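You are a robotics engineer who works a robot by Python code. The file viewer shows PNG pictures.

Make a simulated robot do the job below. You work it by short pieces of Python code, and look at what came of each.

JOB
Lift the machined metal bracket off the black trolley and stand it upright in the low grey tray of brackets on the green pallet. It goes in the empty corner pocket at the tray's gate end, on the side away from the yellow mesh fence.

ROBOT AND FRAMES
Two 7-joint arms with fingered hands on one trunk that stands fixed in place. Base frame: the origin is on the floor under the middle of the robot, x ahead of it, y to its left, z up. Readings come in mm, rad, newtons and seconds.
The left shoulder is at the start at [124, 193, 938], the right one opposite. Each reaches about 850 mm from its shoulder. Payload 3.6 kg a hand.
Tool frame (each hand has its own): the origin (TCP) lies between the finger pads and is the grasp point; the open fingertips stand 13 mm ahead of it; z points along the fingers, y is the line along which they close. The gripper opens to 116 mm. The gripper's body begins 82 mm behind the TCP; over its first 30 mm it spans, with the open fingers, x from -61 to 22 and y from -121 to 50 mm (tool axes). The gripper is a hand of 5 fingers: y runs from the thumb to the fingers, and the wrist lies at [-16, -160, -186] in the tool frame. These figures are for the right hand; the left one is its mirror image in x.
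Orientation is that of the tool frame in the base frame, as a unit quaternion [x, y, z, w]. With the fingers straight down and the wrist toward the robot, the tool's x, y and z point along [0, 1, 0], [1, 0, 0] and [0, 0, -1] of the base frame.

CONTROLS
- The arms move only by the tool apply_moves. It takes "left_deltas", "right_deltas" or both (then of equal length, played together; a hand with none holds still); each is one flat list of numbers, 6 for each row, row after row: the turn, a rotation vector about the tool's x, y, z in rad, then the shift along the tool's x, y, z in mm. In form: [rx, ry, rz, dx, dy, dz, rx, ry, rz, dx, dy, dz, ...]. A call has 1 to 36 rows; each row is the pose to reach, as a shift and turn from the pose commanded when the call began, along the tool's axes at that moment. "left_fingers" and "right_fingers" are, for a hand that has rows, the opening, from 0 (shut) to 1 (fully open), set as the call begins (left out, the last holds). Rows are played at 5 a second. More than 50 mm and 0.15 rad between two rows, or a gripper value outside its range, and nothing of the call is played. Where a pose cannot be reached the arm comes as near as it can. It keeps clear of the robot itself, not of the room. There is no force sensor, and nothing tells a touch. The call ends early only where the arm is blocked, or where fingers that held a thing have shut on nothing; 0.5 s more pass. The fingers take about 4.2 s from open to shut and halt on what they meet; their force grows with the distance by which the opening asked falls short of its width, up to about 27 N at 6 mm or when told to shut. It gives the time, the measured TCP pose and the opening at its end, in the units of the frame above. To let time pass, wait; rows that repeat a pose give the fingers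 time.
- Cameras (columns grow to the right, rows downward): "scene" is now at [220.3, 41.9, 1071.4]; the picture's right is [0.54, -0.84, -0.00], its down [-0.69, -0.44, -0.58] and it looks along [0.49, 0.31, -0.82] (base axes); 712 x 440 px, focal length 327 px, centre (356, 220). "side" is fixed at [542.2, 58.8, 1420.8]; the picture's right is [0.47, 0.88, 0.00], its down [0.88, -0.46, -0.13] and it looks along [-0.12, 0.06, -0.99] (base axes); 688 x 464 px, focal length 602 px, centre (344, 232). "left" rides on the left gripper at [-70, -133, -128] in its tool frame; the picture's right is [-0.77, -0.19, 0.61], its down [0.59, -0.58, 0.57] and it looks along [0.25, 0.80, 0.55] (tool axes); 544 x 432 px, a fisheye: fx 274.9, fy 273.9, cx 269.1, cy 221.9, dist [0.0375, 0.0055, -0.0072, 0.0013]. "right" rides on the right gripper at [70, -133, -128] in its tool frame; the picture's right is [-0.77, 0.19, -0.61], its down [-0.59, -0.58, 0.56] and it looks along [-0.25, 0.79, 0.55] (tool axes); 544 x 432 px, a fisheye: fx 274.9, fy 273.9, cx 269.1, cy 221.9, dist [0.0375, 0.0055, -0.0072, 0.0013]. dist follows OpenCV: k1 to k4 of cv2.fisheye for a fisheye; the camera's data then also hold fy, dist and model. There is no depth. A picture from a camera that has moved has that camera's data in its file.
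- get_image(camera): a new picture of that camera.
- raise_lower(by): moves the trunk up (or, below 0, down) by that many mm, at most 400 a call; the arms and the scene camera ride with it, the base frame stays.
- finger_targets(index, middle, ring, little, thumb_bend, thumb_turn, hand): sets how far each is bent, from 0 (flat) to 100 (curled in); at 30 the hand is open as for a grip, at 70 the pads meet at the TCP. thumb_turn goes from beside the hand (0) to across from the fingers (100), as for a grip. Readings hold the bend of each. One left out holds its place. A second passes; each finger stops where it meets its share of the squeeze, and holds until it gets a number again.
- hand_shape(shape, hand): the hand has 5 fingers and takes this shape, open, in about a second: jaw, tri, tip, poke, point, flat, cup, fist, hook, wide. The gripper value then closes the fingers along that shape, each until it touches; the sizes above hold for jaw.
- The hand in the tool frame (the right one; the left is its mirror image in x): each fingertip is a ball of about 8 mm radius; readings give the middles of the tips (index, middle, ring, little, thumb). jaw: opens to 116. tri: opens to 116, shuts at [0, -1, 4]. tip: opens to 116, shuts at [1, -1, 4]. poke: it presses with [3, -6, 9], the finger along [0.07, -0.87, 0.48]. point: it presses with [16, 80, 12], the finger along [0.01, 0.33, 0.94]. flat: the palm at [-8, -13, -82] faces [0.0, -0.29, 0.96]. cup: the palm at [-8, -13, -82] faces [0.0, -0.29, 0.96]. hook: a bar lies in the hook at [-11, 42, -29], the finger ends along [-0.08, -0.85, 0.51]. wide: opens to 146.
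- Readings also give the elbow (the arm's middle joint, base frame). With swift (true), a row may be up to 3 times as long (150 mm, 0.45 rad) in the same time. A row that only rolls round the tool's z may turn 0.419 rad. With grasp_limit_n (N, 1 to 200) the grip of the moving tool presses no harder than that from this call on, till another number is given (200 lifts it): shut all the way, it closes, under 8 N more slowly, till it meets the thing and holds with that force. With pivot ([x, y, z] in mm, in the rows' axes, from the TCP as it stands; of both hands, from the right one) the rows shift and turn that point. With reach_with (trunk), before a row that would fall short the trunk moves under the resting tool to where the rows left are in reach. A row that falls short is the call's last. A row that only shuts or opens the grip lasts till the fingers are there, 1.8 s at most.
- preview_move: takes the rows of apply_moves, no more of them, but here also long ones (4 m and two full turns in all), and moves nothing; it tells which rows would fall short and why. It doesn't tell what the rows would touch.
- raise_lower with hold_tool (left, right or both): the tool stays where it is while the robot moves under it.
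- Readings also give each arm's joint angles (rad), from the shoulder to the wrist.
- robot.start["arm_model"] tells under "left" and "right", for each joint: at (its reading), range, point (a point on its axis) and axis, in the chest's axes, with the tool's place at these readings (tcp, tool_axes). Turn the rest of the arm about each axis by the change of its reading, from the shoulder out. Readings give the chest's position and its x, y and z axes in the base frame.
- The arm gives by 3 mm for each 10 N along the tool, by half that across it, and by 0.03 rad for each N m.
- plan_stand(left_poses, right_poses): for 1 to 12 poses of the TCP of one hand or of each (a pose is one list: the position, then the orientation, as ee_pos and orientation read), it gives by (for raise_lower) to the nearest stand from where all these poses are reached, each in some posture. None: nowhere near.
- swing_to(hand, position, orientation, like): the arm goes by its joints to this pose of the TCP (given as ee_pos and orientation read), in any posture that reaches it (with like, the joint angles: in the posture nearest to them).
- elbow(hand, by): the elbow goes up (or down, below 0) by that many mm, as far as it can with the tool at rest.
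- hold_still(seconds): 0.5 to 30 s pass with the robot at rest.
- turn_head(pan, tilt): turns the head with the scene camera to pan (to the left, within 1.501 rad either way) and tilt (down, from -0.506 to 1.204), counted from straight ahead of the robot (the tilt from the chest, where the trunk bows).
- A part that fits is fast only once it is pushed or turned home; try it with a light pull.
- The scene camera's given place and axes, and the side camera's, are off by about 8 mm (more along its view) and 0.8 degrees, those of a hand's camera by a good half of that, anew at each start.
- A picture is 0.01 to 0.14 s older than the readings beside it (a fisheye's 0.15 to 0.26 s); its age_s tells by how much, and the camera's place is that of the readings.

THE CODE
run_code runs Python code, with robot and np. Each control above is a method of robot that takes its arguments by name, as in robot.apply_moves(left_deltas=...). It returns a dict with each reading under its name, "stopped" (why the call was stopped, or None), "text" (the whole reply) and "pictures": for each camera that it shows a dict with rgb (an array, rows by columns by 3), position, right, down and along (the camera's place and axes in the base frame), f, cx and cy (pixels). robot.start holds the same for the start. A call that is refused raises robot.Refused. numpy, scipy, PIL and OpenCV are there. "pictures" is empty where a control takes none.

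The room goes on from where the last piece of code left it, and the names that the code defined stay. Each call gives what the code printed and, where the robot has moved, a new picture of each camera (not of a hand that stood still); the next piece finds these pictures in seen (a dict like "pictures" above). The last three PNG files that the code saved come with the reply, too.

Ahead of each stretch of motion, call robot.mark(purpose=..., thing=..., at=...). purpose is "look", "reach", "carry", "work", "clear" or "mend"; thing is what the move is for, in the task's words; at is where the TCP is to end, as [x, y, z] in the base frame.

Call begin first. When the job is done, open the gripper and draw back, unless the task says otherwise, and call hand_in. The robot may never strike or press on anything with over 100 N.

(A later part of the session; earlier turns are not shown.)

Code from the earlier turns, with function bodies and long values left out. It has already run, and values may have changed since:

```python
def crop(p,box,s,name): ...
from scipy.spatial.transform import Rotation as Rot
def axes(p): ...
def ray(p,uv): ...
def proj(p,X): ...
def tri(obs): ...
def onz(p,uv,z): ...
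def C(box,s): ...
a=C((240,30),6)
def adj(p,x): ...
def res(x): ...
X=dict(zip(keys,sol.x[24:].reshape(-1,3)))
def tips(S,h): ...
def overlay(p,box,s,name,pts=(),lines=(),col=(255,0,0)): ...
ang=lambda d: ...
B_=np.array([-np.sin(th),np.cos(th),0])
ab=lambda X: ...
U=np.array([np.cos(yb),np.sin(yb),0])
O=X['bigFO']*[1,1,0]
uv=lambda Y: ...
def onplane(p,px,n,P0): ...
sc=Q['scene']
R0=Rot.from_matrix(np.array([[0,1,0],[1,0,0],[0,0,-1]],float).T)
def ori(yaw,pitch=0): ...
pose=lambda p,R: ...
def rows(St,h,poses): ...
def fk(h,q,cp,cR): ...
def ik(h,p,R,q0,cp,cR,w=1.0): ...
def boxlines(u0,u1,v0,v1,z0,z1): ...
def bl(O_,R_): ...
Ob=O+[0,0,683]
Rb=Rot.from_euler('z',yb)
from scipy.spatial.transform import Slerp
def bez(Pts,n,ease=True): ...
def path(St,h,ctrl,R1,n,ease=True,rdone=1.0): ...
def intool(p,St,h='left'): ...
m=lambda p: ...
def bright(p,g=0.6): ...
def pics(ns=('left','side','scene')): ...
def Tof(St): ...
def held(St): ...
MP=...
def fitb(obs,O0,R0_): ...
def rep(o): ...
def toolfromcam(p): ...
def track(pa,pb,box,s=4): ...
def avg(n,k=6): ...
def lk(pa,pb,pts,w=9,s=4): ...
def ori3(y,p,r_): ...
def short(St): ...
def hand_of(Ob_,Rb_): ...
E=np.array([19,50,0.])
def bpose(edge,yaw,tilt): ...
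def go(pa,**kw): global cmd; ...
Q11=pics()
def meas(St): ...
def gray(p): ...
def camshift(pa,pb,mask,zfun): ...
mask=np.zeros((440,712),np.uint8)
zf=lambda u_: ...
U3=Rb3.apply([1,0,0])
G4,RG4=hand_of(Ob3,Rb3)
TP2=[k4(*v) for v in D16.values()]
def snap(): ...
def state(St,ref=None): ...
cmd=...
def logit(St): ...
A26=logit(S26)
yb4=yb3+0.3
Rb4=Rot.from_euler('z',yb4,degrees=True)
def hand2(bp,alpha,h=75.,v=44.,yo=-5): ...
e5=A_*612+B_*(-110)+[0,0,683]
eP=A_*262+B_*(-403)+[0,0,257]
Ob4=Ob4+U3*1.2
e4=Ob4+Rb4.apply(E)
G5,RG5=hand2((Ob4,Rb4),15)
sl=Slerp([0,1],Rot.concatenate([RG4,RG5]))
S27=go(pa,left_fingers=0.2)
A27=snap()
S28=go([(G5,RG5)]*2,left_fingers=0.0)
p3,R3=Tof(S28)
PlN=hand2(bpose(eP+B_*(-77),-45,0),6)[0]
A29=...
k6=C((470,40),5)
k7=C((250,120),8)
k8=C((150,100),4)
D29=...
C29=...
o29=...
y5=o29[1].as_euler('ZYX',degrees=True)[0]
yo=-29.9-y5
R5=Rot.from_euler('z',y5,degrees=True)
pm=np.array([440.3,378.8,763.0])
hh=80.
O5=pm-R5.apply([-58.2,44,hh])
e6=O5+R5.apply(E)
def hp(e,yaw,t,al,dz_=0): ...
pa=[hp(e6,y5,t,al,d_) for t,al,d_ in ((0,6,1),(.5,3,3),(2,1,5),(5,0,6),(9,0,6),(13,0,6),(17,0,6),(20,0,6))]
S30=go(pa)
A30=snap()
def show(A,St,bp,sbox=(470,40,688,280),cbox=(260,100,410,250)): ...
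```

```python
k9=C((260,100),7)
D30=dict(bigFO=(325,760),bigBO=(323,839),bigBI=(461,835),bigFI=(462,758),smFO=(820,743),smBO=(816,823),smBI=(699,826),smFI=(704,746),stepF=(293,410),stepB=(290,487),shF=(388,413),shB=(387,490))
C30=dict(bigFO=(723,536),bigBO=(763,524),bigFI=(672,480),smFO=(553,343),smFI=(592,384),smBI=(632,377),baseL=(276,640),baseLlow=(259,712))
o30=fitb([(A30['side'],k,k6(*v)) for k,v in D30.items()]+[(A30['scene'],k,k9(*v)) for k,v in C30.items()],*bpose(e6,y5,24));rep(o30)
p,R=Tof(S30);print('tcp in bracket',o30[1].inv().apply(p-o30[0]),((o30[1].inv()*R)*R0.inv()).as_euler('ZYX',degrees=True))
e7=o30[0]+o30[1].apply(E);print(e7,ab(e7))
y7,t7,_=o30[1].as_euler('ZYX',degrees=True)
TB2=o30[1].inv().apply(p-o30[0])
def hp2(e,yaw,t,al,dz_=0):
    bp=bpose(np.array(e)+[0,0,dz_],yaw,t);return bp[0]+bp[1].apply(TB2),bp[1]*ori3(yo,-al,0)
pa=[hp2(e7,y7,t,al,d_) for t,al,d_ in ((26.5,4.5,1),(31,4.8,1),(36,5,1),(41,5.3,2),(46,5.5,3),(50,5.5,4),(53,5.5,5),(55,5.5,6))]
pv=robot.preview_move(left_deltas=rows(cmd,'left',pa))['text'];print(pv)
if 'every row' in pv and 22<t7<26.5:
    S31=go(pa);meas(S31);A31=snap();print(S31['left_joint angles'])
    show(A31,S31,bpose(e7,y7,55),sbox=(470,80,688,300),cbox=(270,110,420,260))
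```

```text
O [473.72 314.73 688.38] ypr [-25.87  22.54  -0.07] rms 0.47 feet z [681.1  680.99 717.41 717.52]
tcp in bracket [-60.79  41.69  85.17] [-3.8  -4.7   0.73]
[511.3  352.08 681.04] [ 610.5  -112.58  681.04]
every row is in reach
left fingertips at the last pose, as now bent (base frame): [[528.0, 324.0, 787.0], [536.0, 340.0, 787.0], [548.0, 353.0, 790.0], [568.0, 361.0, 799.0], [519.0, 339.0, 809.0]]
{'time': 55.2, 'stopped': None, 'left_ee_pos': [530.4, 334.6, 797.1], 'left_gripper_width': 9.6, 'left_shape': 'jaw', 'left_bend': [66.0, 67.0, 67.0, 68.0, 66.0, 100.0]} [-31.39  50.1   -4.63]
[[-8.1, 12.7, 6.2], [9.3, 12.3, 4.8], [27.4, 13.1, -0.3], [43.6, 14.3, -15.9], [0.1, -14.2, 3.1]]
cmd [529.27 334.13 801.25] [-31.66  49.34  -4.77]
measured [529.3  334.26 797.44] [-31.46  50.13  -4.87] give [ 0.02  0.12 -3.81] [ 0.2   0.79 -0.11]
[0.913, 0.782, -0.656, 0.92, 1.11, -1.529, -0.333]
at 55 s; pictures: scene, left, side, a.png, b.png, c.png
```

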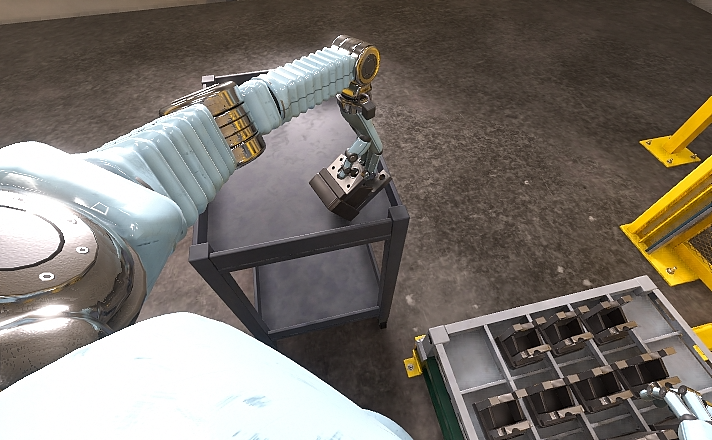

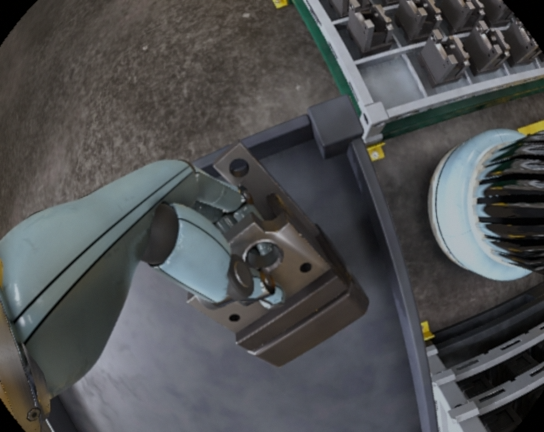

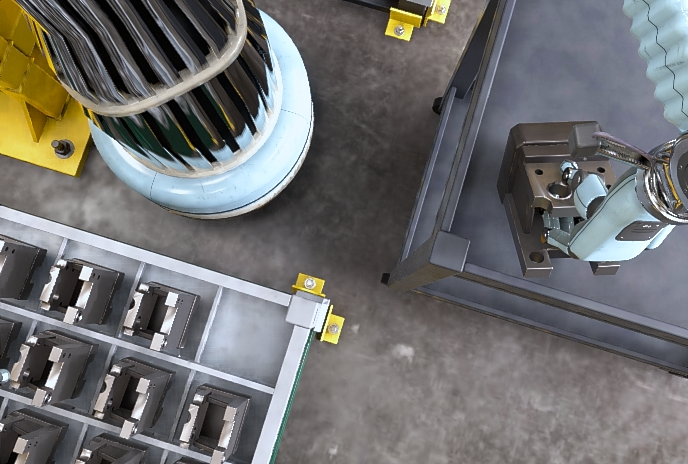

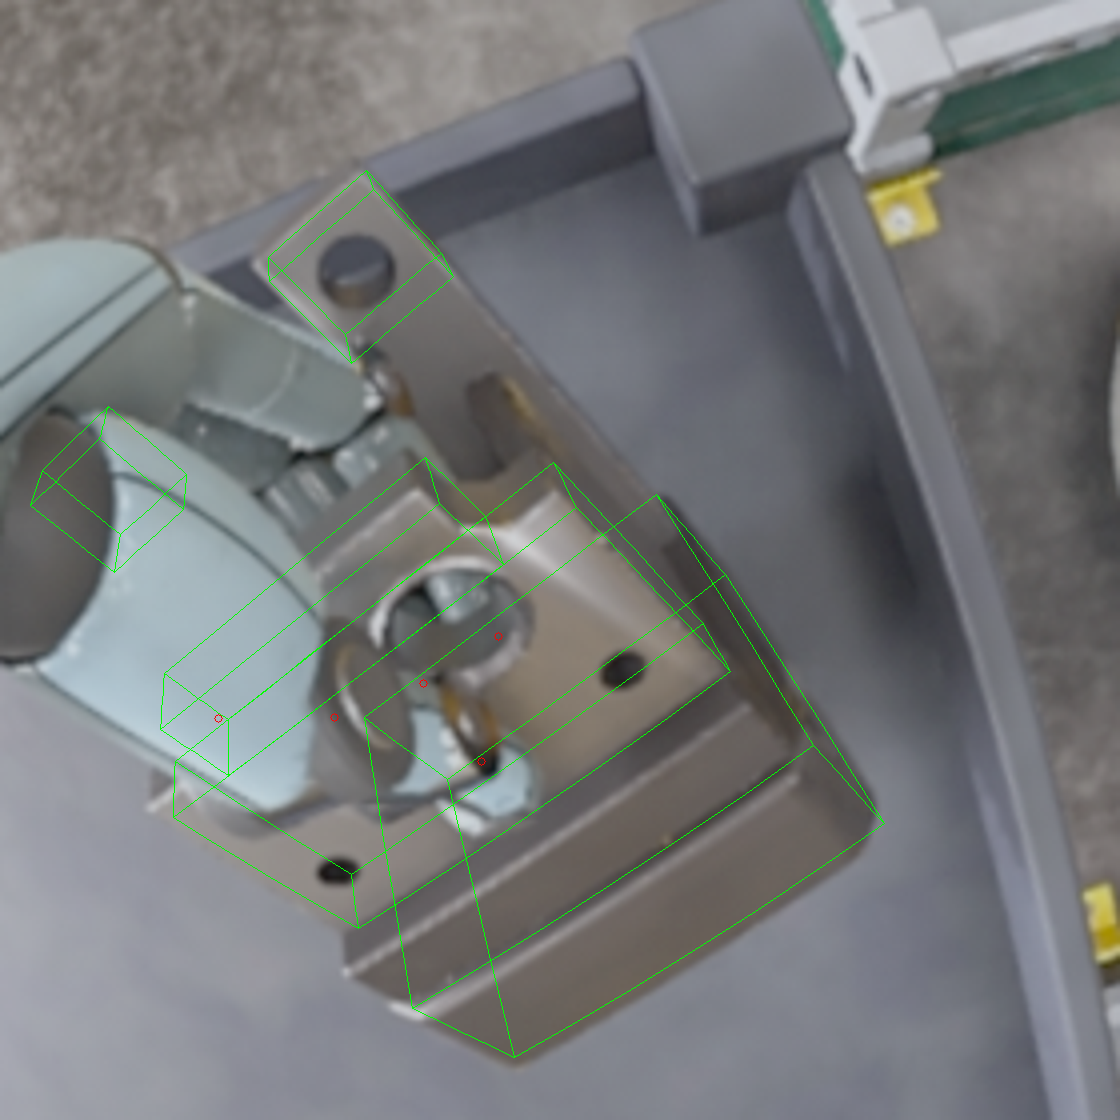

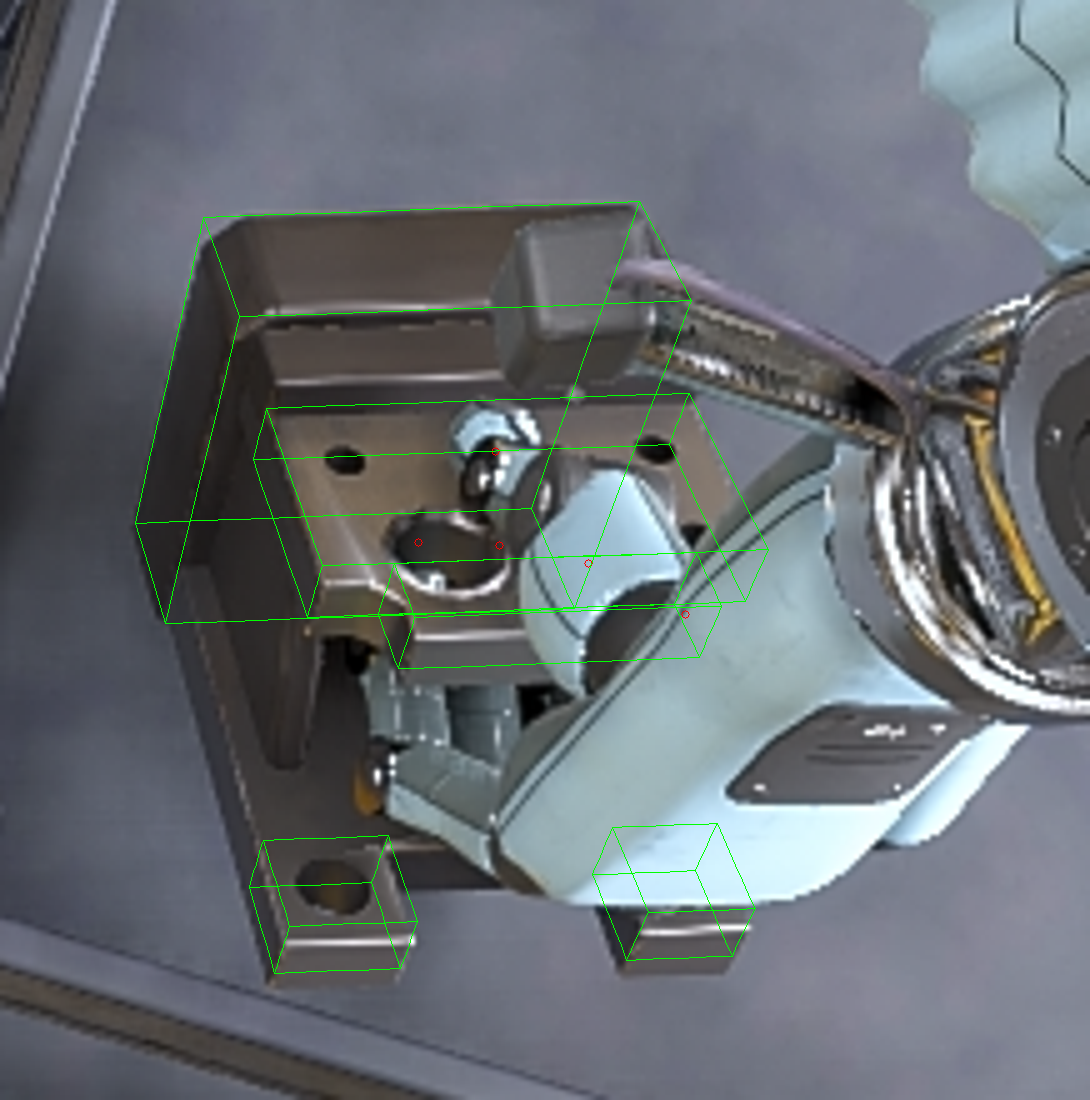

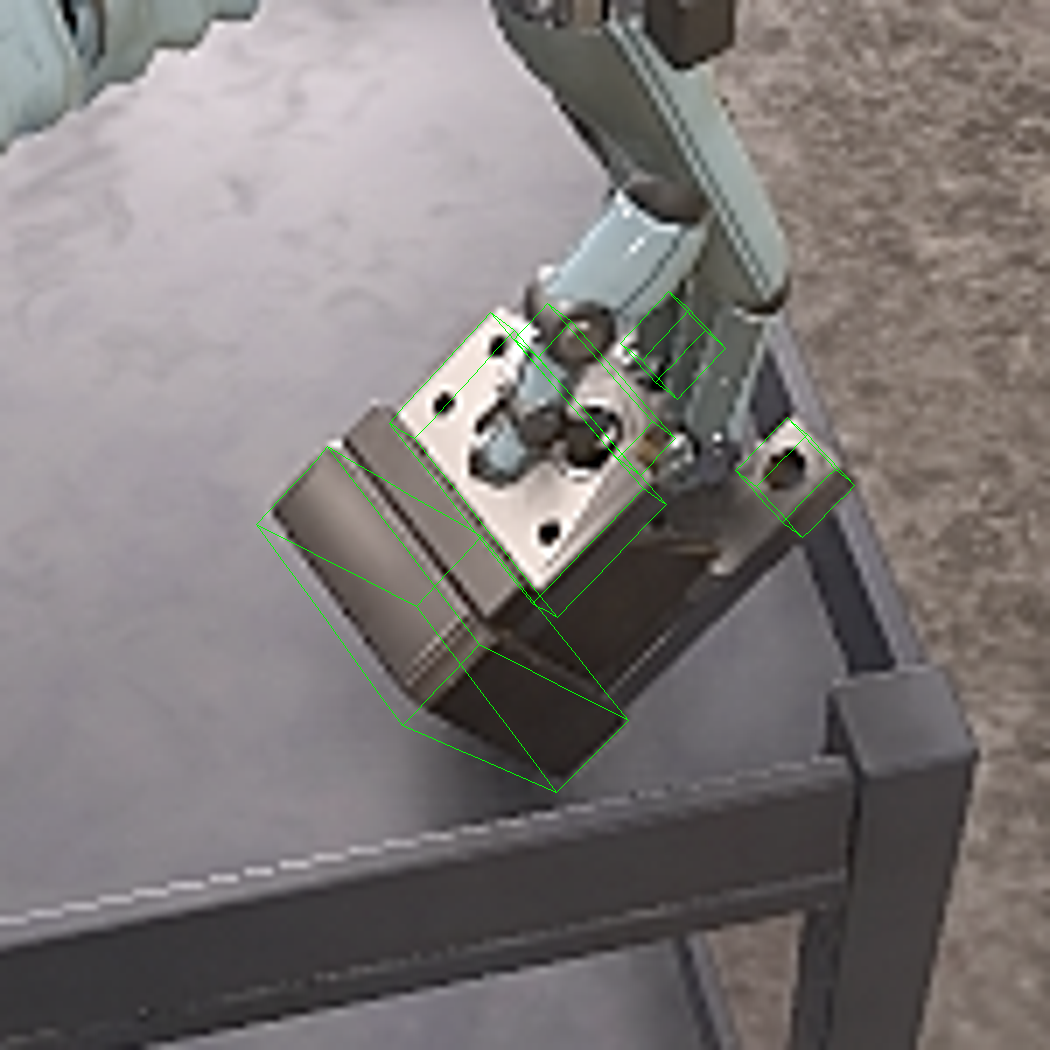

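```python
HB=[k8(622,670),k8(337,871),k8(357,270)]
def inhand(A,ref=None):
    ref=ref or A31
    return np.round(lk(ref['left'],A['left'],HB,w=13).astype(float),2)
c31=(cmd['left_ee_pos'].copy(),Rot.from_quat(cmd['left_orientation']))
k10=C((470,80),5);SB=[k10(345,460),k10(335,888),k10(205,240)]
for zs in ((3,7),(11,15),(19,23),(27,31)):
    St=go([(c31[0]+[0,0,z],c31[1]) for z in zs]);pm=meas(St);A=snap()
    d=inhand(A);print('  in hand px',d.tolist(),'side px',np.round(lk(A31['side'],A['side'],SB,w=11).astype(float),2).tolist())
    if St['stopped'] or np.abs(d[:2]).max()>4.5: break
S32,A32=St,A
p3,R3=Tof(S31);bp=bpose(e7,y7,56);Rt=R3.inv()*bp[1];Ot=-Rt.apply(TB2)
show(A32,S32,held(S32),sbox=(470,80,688,300),cbox=(270,100,420,250))
```

```text
{'time': 56.0, 'stopped': None, 'left_ee_pos': [526.2, 335.4, 798.7], 'left_gripper_width': 9.8, 'left_shape': 'jaw', 'left_bend': [65.0, 65.0, 66.0, 68.0, 66.0, 100.0]} [-31.49  50.06  -4.85]
[[-7.5, 15.2, 6.3], [8.8, 13.8, 6.0], [27.3, 14.0, -0.2], [42.8, 15.0, -16.0], [-0.2, -12.9, 3.4]]
cmd [529.27 334.13 808.25] [-31.66  49.34  -4.77]
measured [526.63 336.16 798.98] [-31.49  50.04  -4.9 ] give [-2.65  2.03 -9.27] [ 0.17  0.7  -0.14]
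  in hand px [[0.0, -0.95], [0.19, -1.22], [-0.07, -1.55]] side px [[-0.16, -2.78], [0.12, -2.09], [-0.43, -1.51]]
{'time': 56.9, 'stopped': None, 'left_ee_pos': [525.0, 336.4, 803.9], 'left_gripper_width': 10.9, 'left_shape': 'jaw', 'left_bend': [63.0, 63.0, 65.0, 67.0, 66.0, 100.0]} [-31.97  49.67  -5.42]
[[-8.0, 17.3, 6.8], [7.5, 15.7, 7.6], [26.6, 16.0, -0.1], [42.8, 15.0, -16.0], [-1.2, -10.5, 1.5]]
cmd [529.27 334.13 816.25] [-31.66  49.34  -4.77]
measured [525.33 336.38 805.29] [-31.95  49.66  -5.39] give [ -3.94   2.25 -10.96] [-0.29  0.32 -0.63]
  in hand px [[2.59, -1.18], [4.53, -1.56], [0.01, -0.86]] side px [[-0.84, -6.49], [2.12, -5.49], [-2.01, -2.84]]
at 57 s; pictures: scene, left, side, a.png, b.png, c.png
```

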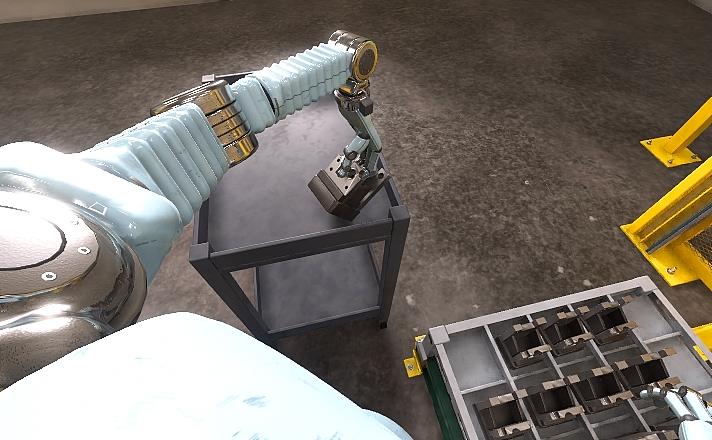

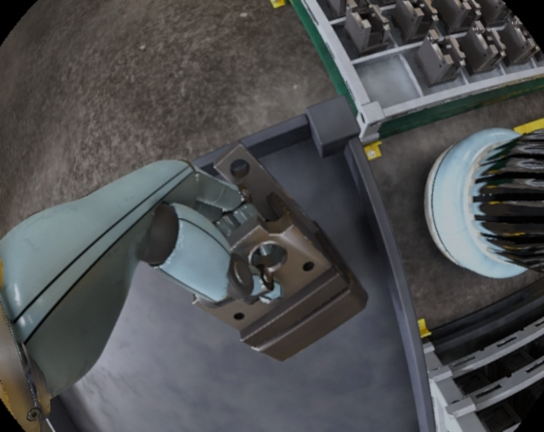

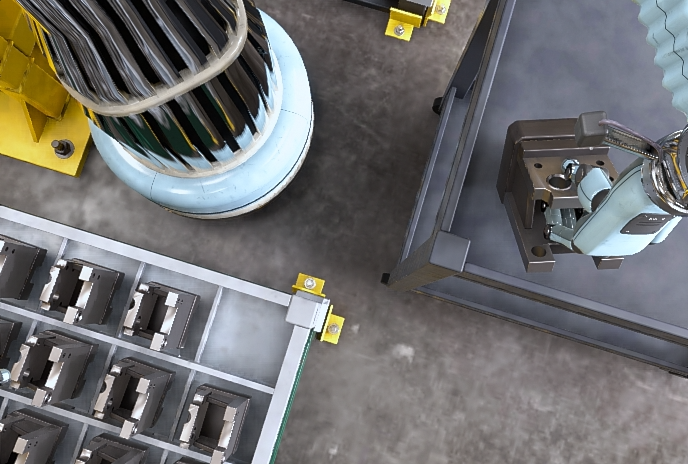

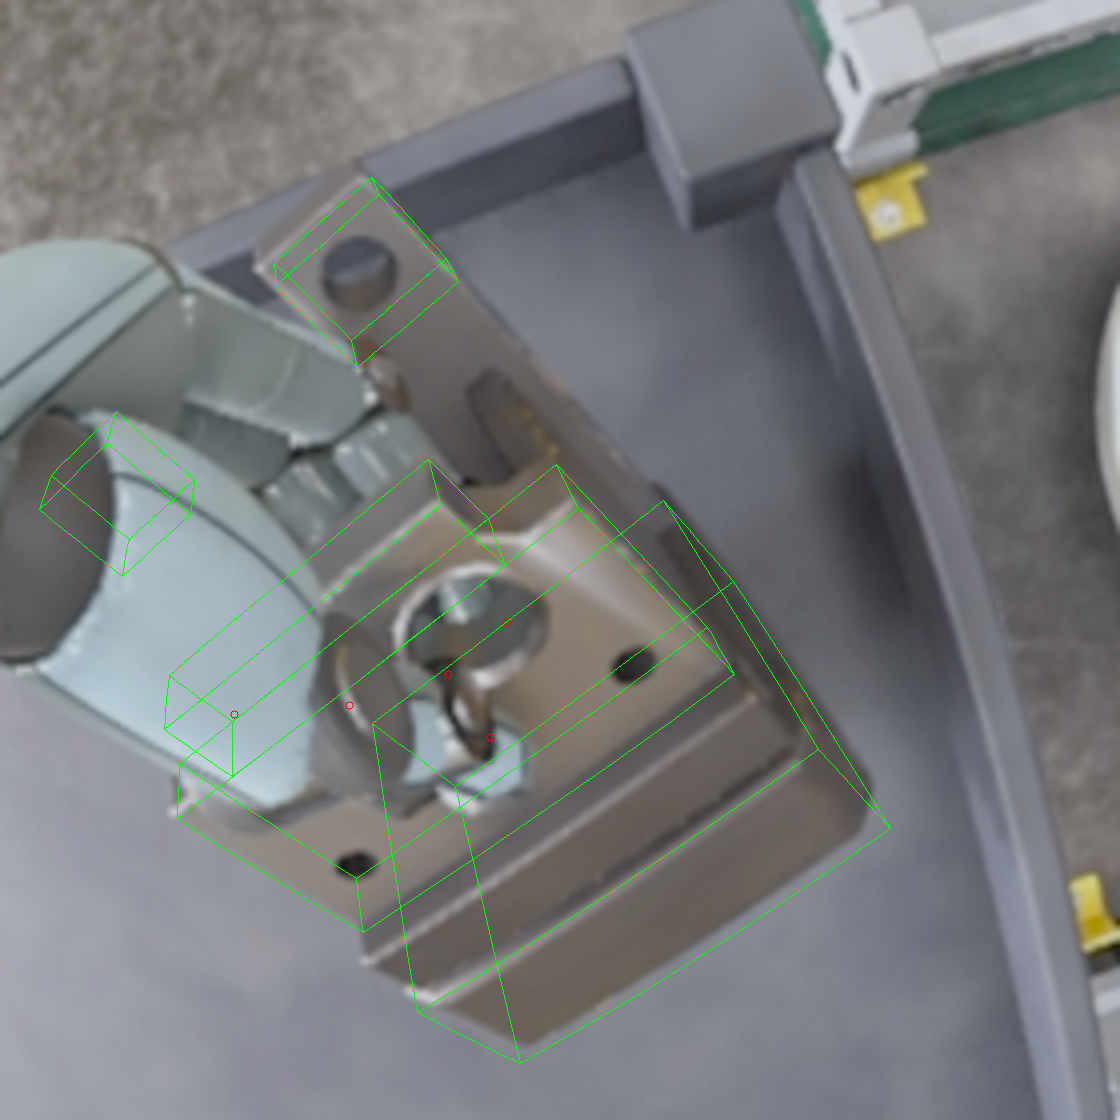

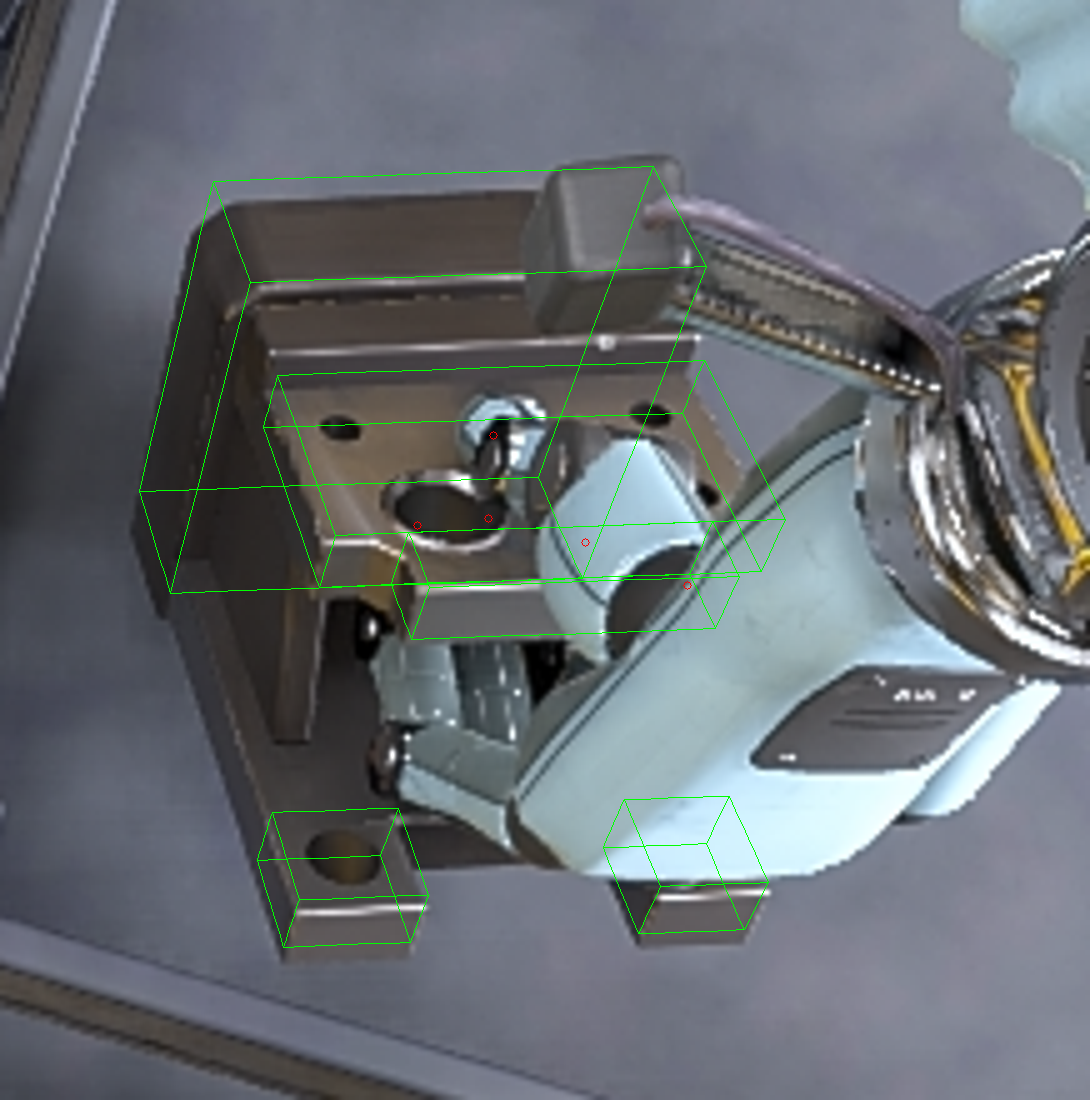

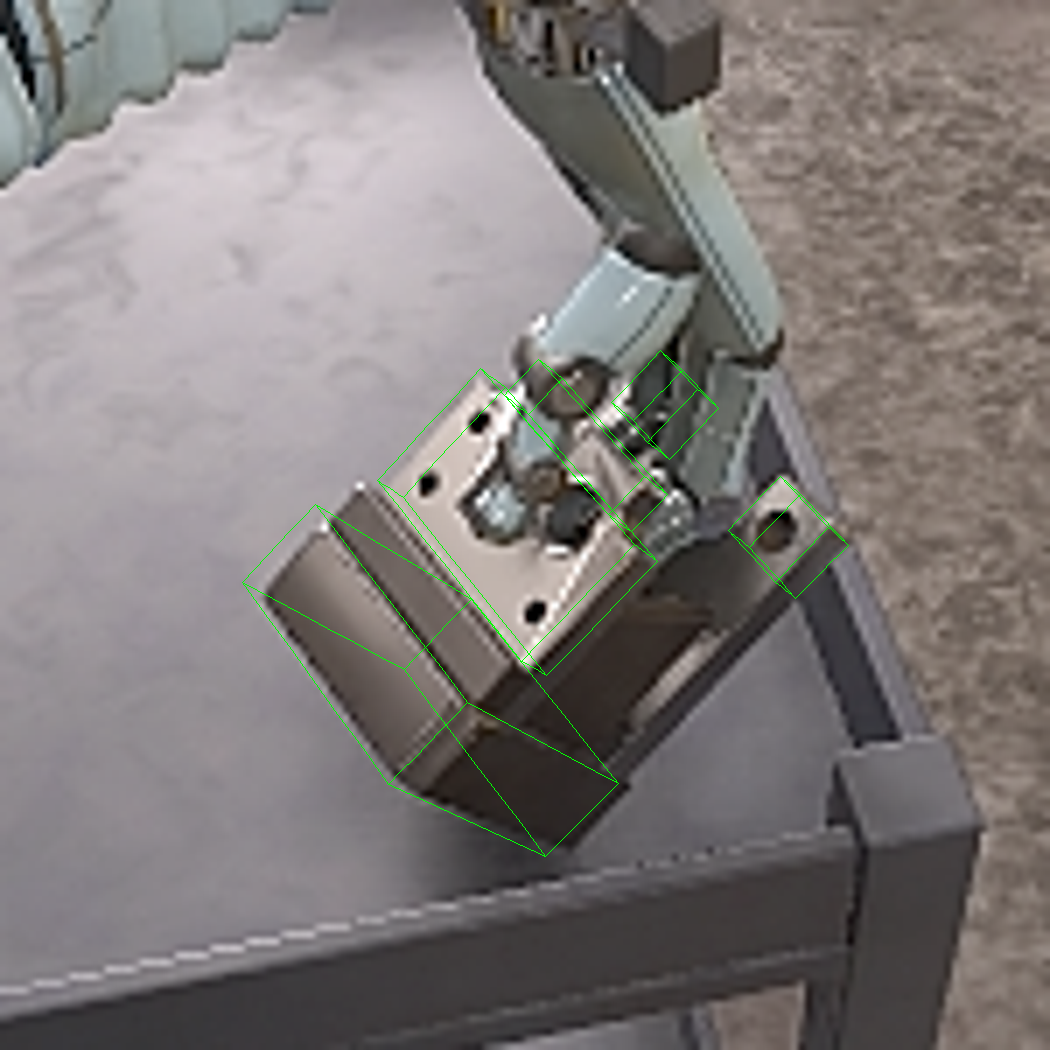

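```python
S33=robot.hold_still(seconds=1.0);short(S33);meas(S33);A33=snap();print(inhand(A33).tolist())
# holes in the bracket frame, from the start pictures
for n,px,pl in (('h1',a(393,685),X['shF']),('h2',a(191,577),X['shF']),('h3',a(168,487),X['shF']),('he',a(562,310),O)):
    MP[n]=tuple(Rb.inv().apply(onplane(sc,px,U,pl)-Ob));print(n,np.array(MP[n]))
k11=C((270,110),7);k12=C((270,100),7)
D31=dict(h1=(345,460),h2=(655,449),he=(335,888),bigFO=(285,943),bigFI=(413,941),bigBO=(270,989),bigBI=(398,985),smFI=(642,931),smFO=(750,926),smBI=(622,978),smBO=(727,973),stepF=(323,581),shF=(414,635))
C31=dict(h1=(549,531),h2=(444,404),h3=(499,345),he=(783,468),bigFI=(788,418),bigBO=(856,484))
D32=dict(h1=(341,428),h2=(650,413),he=(344,858),bigFO=(296,912),bigFI=(425,908),bigBO=(281,963),bigBI=(410,958),smFI=(659,895),smFO=(768,890),smBI=(637,947),smBO=(743,942),stepF=(323,541),shF=(418,589))
C32=dict(h1=(535,611),h2=(428,483),h3=(479,421),he=(776,530),bigFI=(782,477),bigBO=(849,540))
for A,St,D,Cc,kc in ((A31,S31,D31,C31,k11),(A32,S32,D32,C32,k12)):
    o=fitb([(A['side'],k,k10(*v)) for k,v in D.items()]+[(A['scene'],k,kc(*v)) for k,v in Cc.items()],*held(St));rep(o)
    p,R=Tof(St);print('tcp in bracket',o[1].inv().apply(p-o[0]),((o[1].inv()*R)*R0.inv()).as_euler('ZYX',degrees=True),'edge',o[0]+o[1].apply(E))
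    print(o[1].inv().apply(tips(St,'left')-o[0]))
    print('trunk',camshift(Q11['scene'],A['scene'],mask*(np.arange(712)[None,:]>420).astype(np.uint8),zf))
print(lk(A32['side'],A33['side'],[k10(*D32[k]) for k in ('h1','h2','he')],w=11))
```

```text
{'time': 57.9, 'stopped': None, 'left_ee_pos': [525.6, 336.7, 804.9], 'left_gripper_width': 11.3, 'left_shape': 'jaw', 'left_bend': [63.0, 63.0, 65.0, 67.0, 66.0, 100.0]} [-31.97  49.67  -5.42]
[[-8.0, 17.3, 6.8], [7.5, 15.7, 7.6], [26.6, 15.7, 0.4], [42.8, 15.0, -16.0], [-1.2, -10.5, 1.5]]
measured [526.16 336.63 805.73] [-31.95  49.73  -5.41] give [ -3.11   2.5  -10.52] [-0.29  0.39 -0.65]
[[4.14, -0.54], [7.06, -0.61], [-0.31, 0.89]]
h1 [-65.73  16.59  69.38]
h2 [-65.73  84.94  68.25]
h3 [-65.73  84.54  94.61]
he [  0.    14.1  133.51]
O [480.79 310.76 699.12] ypr [-26.42  56.22  -0.25] rms 0.48 feet z [683.33 683.08 762.05 762.29]
tcp in bracket [-62.64  43.06  82.78] [-3.23 -6.   -0.22] edge [512.33 350.92 683.21]
[[-49.84  34.2   77.97]
 [-49.4   51.61  79.25]
 [-48.1   69.68  84.34]
 [-47.62  85.94  99.91]
 [-76.41  43.93  78.21]]
trunk [ 2.57  0.38  0.93 -0.23  2.18 -0.8 ]
O [479.93 309.51 699.49] ypr [-26.06  52.4   -0.66] rms 0.42 feet z [684.43 683.73 759.   759.7 ]
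tcp in bracket [-65.23  42.96  86.92] [-3.86 -2.53 -0.08] edge [511.9  349.53 684.08]
[[-48.23  33.78  80.91]
 [-48.74  49.35  80.01]
 [-47.5   68.42  87.69]
 [-48.1   84.72 103.51]
 [-75.71  42.46  84.96]]
trunk [ 2.44  2.07 -0.43 -1.83  2.1   0.42]
[[0.08 1.17]
 [0.12 0.64]
 [0.38 1.16]]
at 58 s; pictures: scene, side
```

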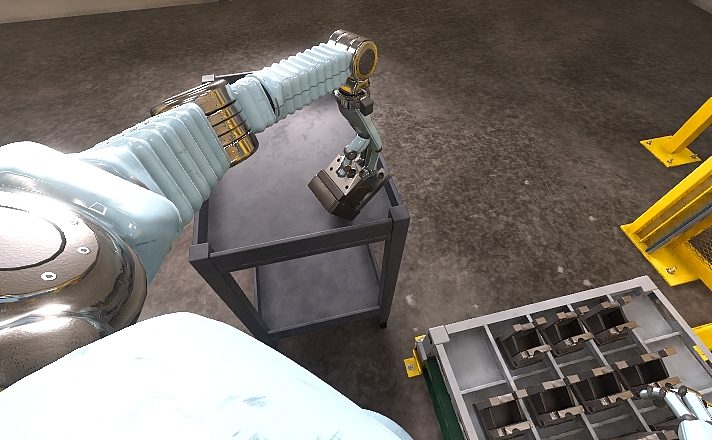

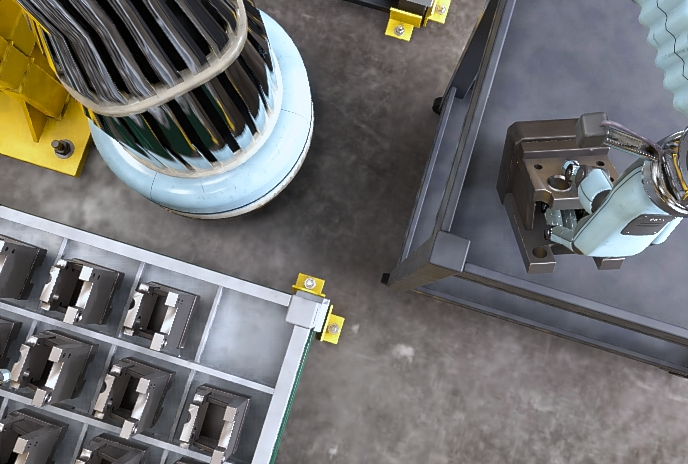

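```python
LK0=dict(h1=(622,670),h2=(337,871),he=(357,270),shF=(418,490),stepF=(557,493),baseLlow=(518,1066),step2F=(150,808))
o31=fitb([(A31['side'],k,k10(*v)) for k,v in D31.items()]+[(A31['scene'],k,k11(*v)) for k,v in C31.items()],*held(S31))
TR={'A':A32,'side':{k:np.array(k10(*v)) for k,v in D32.items()},'scene':{k:np.array(k12(*v)) for k,v in C32.items()},'o':o}
def follow(A,St):
    obs=[]
    for n in ('side','scene'):
        ks=list(TR[n]);pts=np.array([TR[n][k] for k in ks]);pts=pts+lk(TR['A'][n],A[n],pts,w=9 if n=='side' else 7)
        TR[n]=dict(zip(ks,pts));obs+=[(A[n],k,p) for k,p in zip(ks,pts)]
    o=fitb(obs,*TR['o'][:2]);TR['A']=A;TR['o']=o;rep(o)
    p,R=Tof(St);print('tcp in bracket',o[1].inv().apply(p-o[0]),((o[1].inv()*R)*R0.inv()).as_euler('ZYX',degrees=True),'edge',o[0]+o[1].apply(E))
    print(o[1].inv().apply(tips(St,'left')-o[0]).round(1).tolist());return o
follow(A33,S33)
S34=go([(c31[0]+[0,0,z],c31[1]) for z in (17,19,20,20)]);meas(S34);A34=snap();follow(A34,S34);print(inhand(A34).tolist())
im=np.hstack([bright(p['left'])['rgb'][130:380,170:390] for p in (A33,A34)])
crop({'rgb':im},(0,0,440,250),3.6,'a.png')
im=np.hstack([bright(p['scene'],0.6)['rgb'][140:240,300:410] for p in (A31,A34)])
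crop({'rgb':im},(0,0,220,100),7,'b.png')
```

```text
O [480.83 309.33 699.43] ypr [-25.47  52.65  -0.52] rms 0.48 feet z [684.33 683.78 759.3  759.85]
tcp in bracket [-66.45  43.18  87.16] [-4.23 -2.75  0.26] edge [512.41 349.66 684.06]
[[-49.5, 33.9, 81.2], [-49.9, 49.5, 80.4], [-48.8, 68.6, 87.6], [-49.1, 84.7, 104.1], [-76.9, 42.8, 85.1]]
{'time': 58.7, 'stopped': None, 'left_ee_pos': [527.9, 335.7, 811.0], 'left_gripper_width': 11.4, 'left_shape': 'jaw', 'left_bend': [62.0, 63.0, 65.0, 67.0, 66.0, 100.0]} [-31.54  49.3   -5.01]
[[-8.1, 18.3, 7.0], [8.1, 16.4, 7.6], [26.6, 15.7, 0.4], [42.8, 15.0, -16.0], [-1.2, -10.5, 1.5]]
cmd [529.27 334.13 821.25] [-31.66  49.34  -4.77]
measured [527.74 335.74 811.36] [-31.68  49.39  -5.14] give [-1.53  1.61 -9.89] [-0.02  0.05 -0.38]
O [477.72 304.08 701.07] ypr [-29.85  50.22  -6.17] rms 2.93 feet z [686.47 679.59 752.6  759.48]
tcp in bracket [-66.71  42.24  96.79] [-1.2  -0.79  2.46] edge [509.42 343.21 683.03]
[[-48.5, 34.1, 89.7], [-50.0, 50.3, 89.8], [-50.5, 68.5, 97.8], [-51.1, 84.0, 114.8], [-77.2, 41.3, 95.1]]
[[9.74, 4.21], [2.78, 1.63], [1.66, 4.7]]
at 59 s; pictures: scene, left, side, a.png, b.png
```

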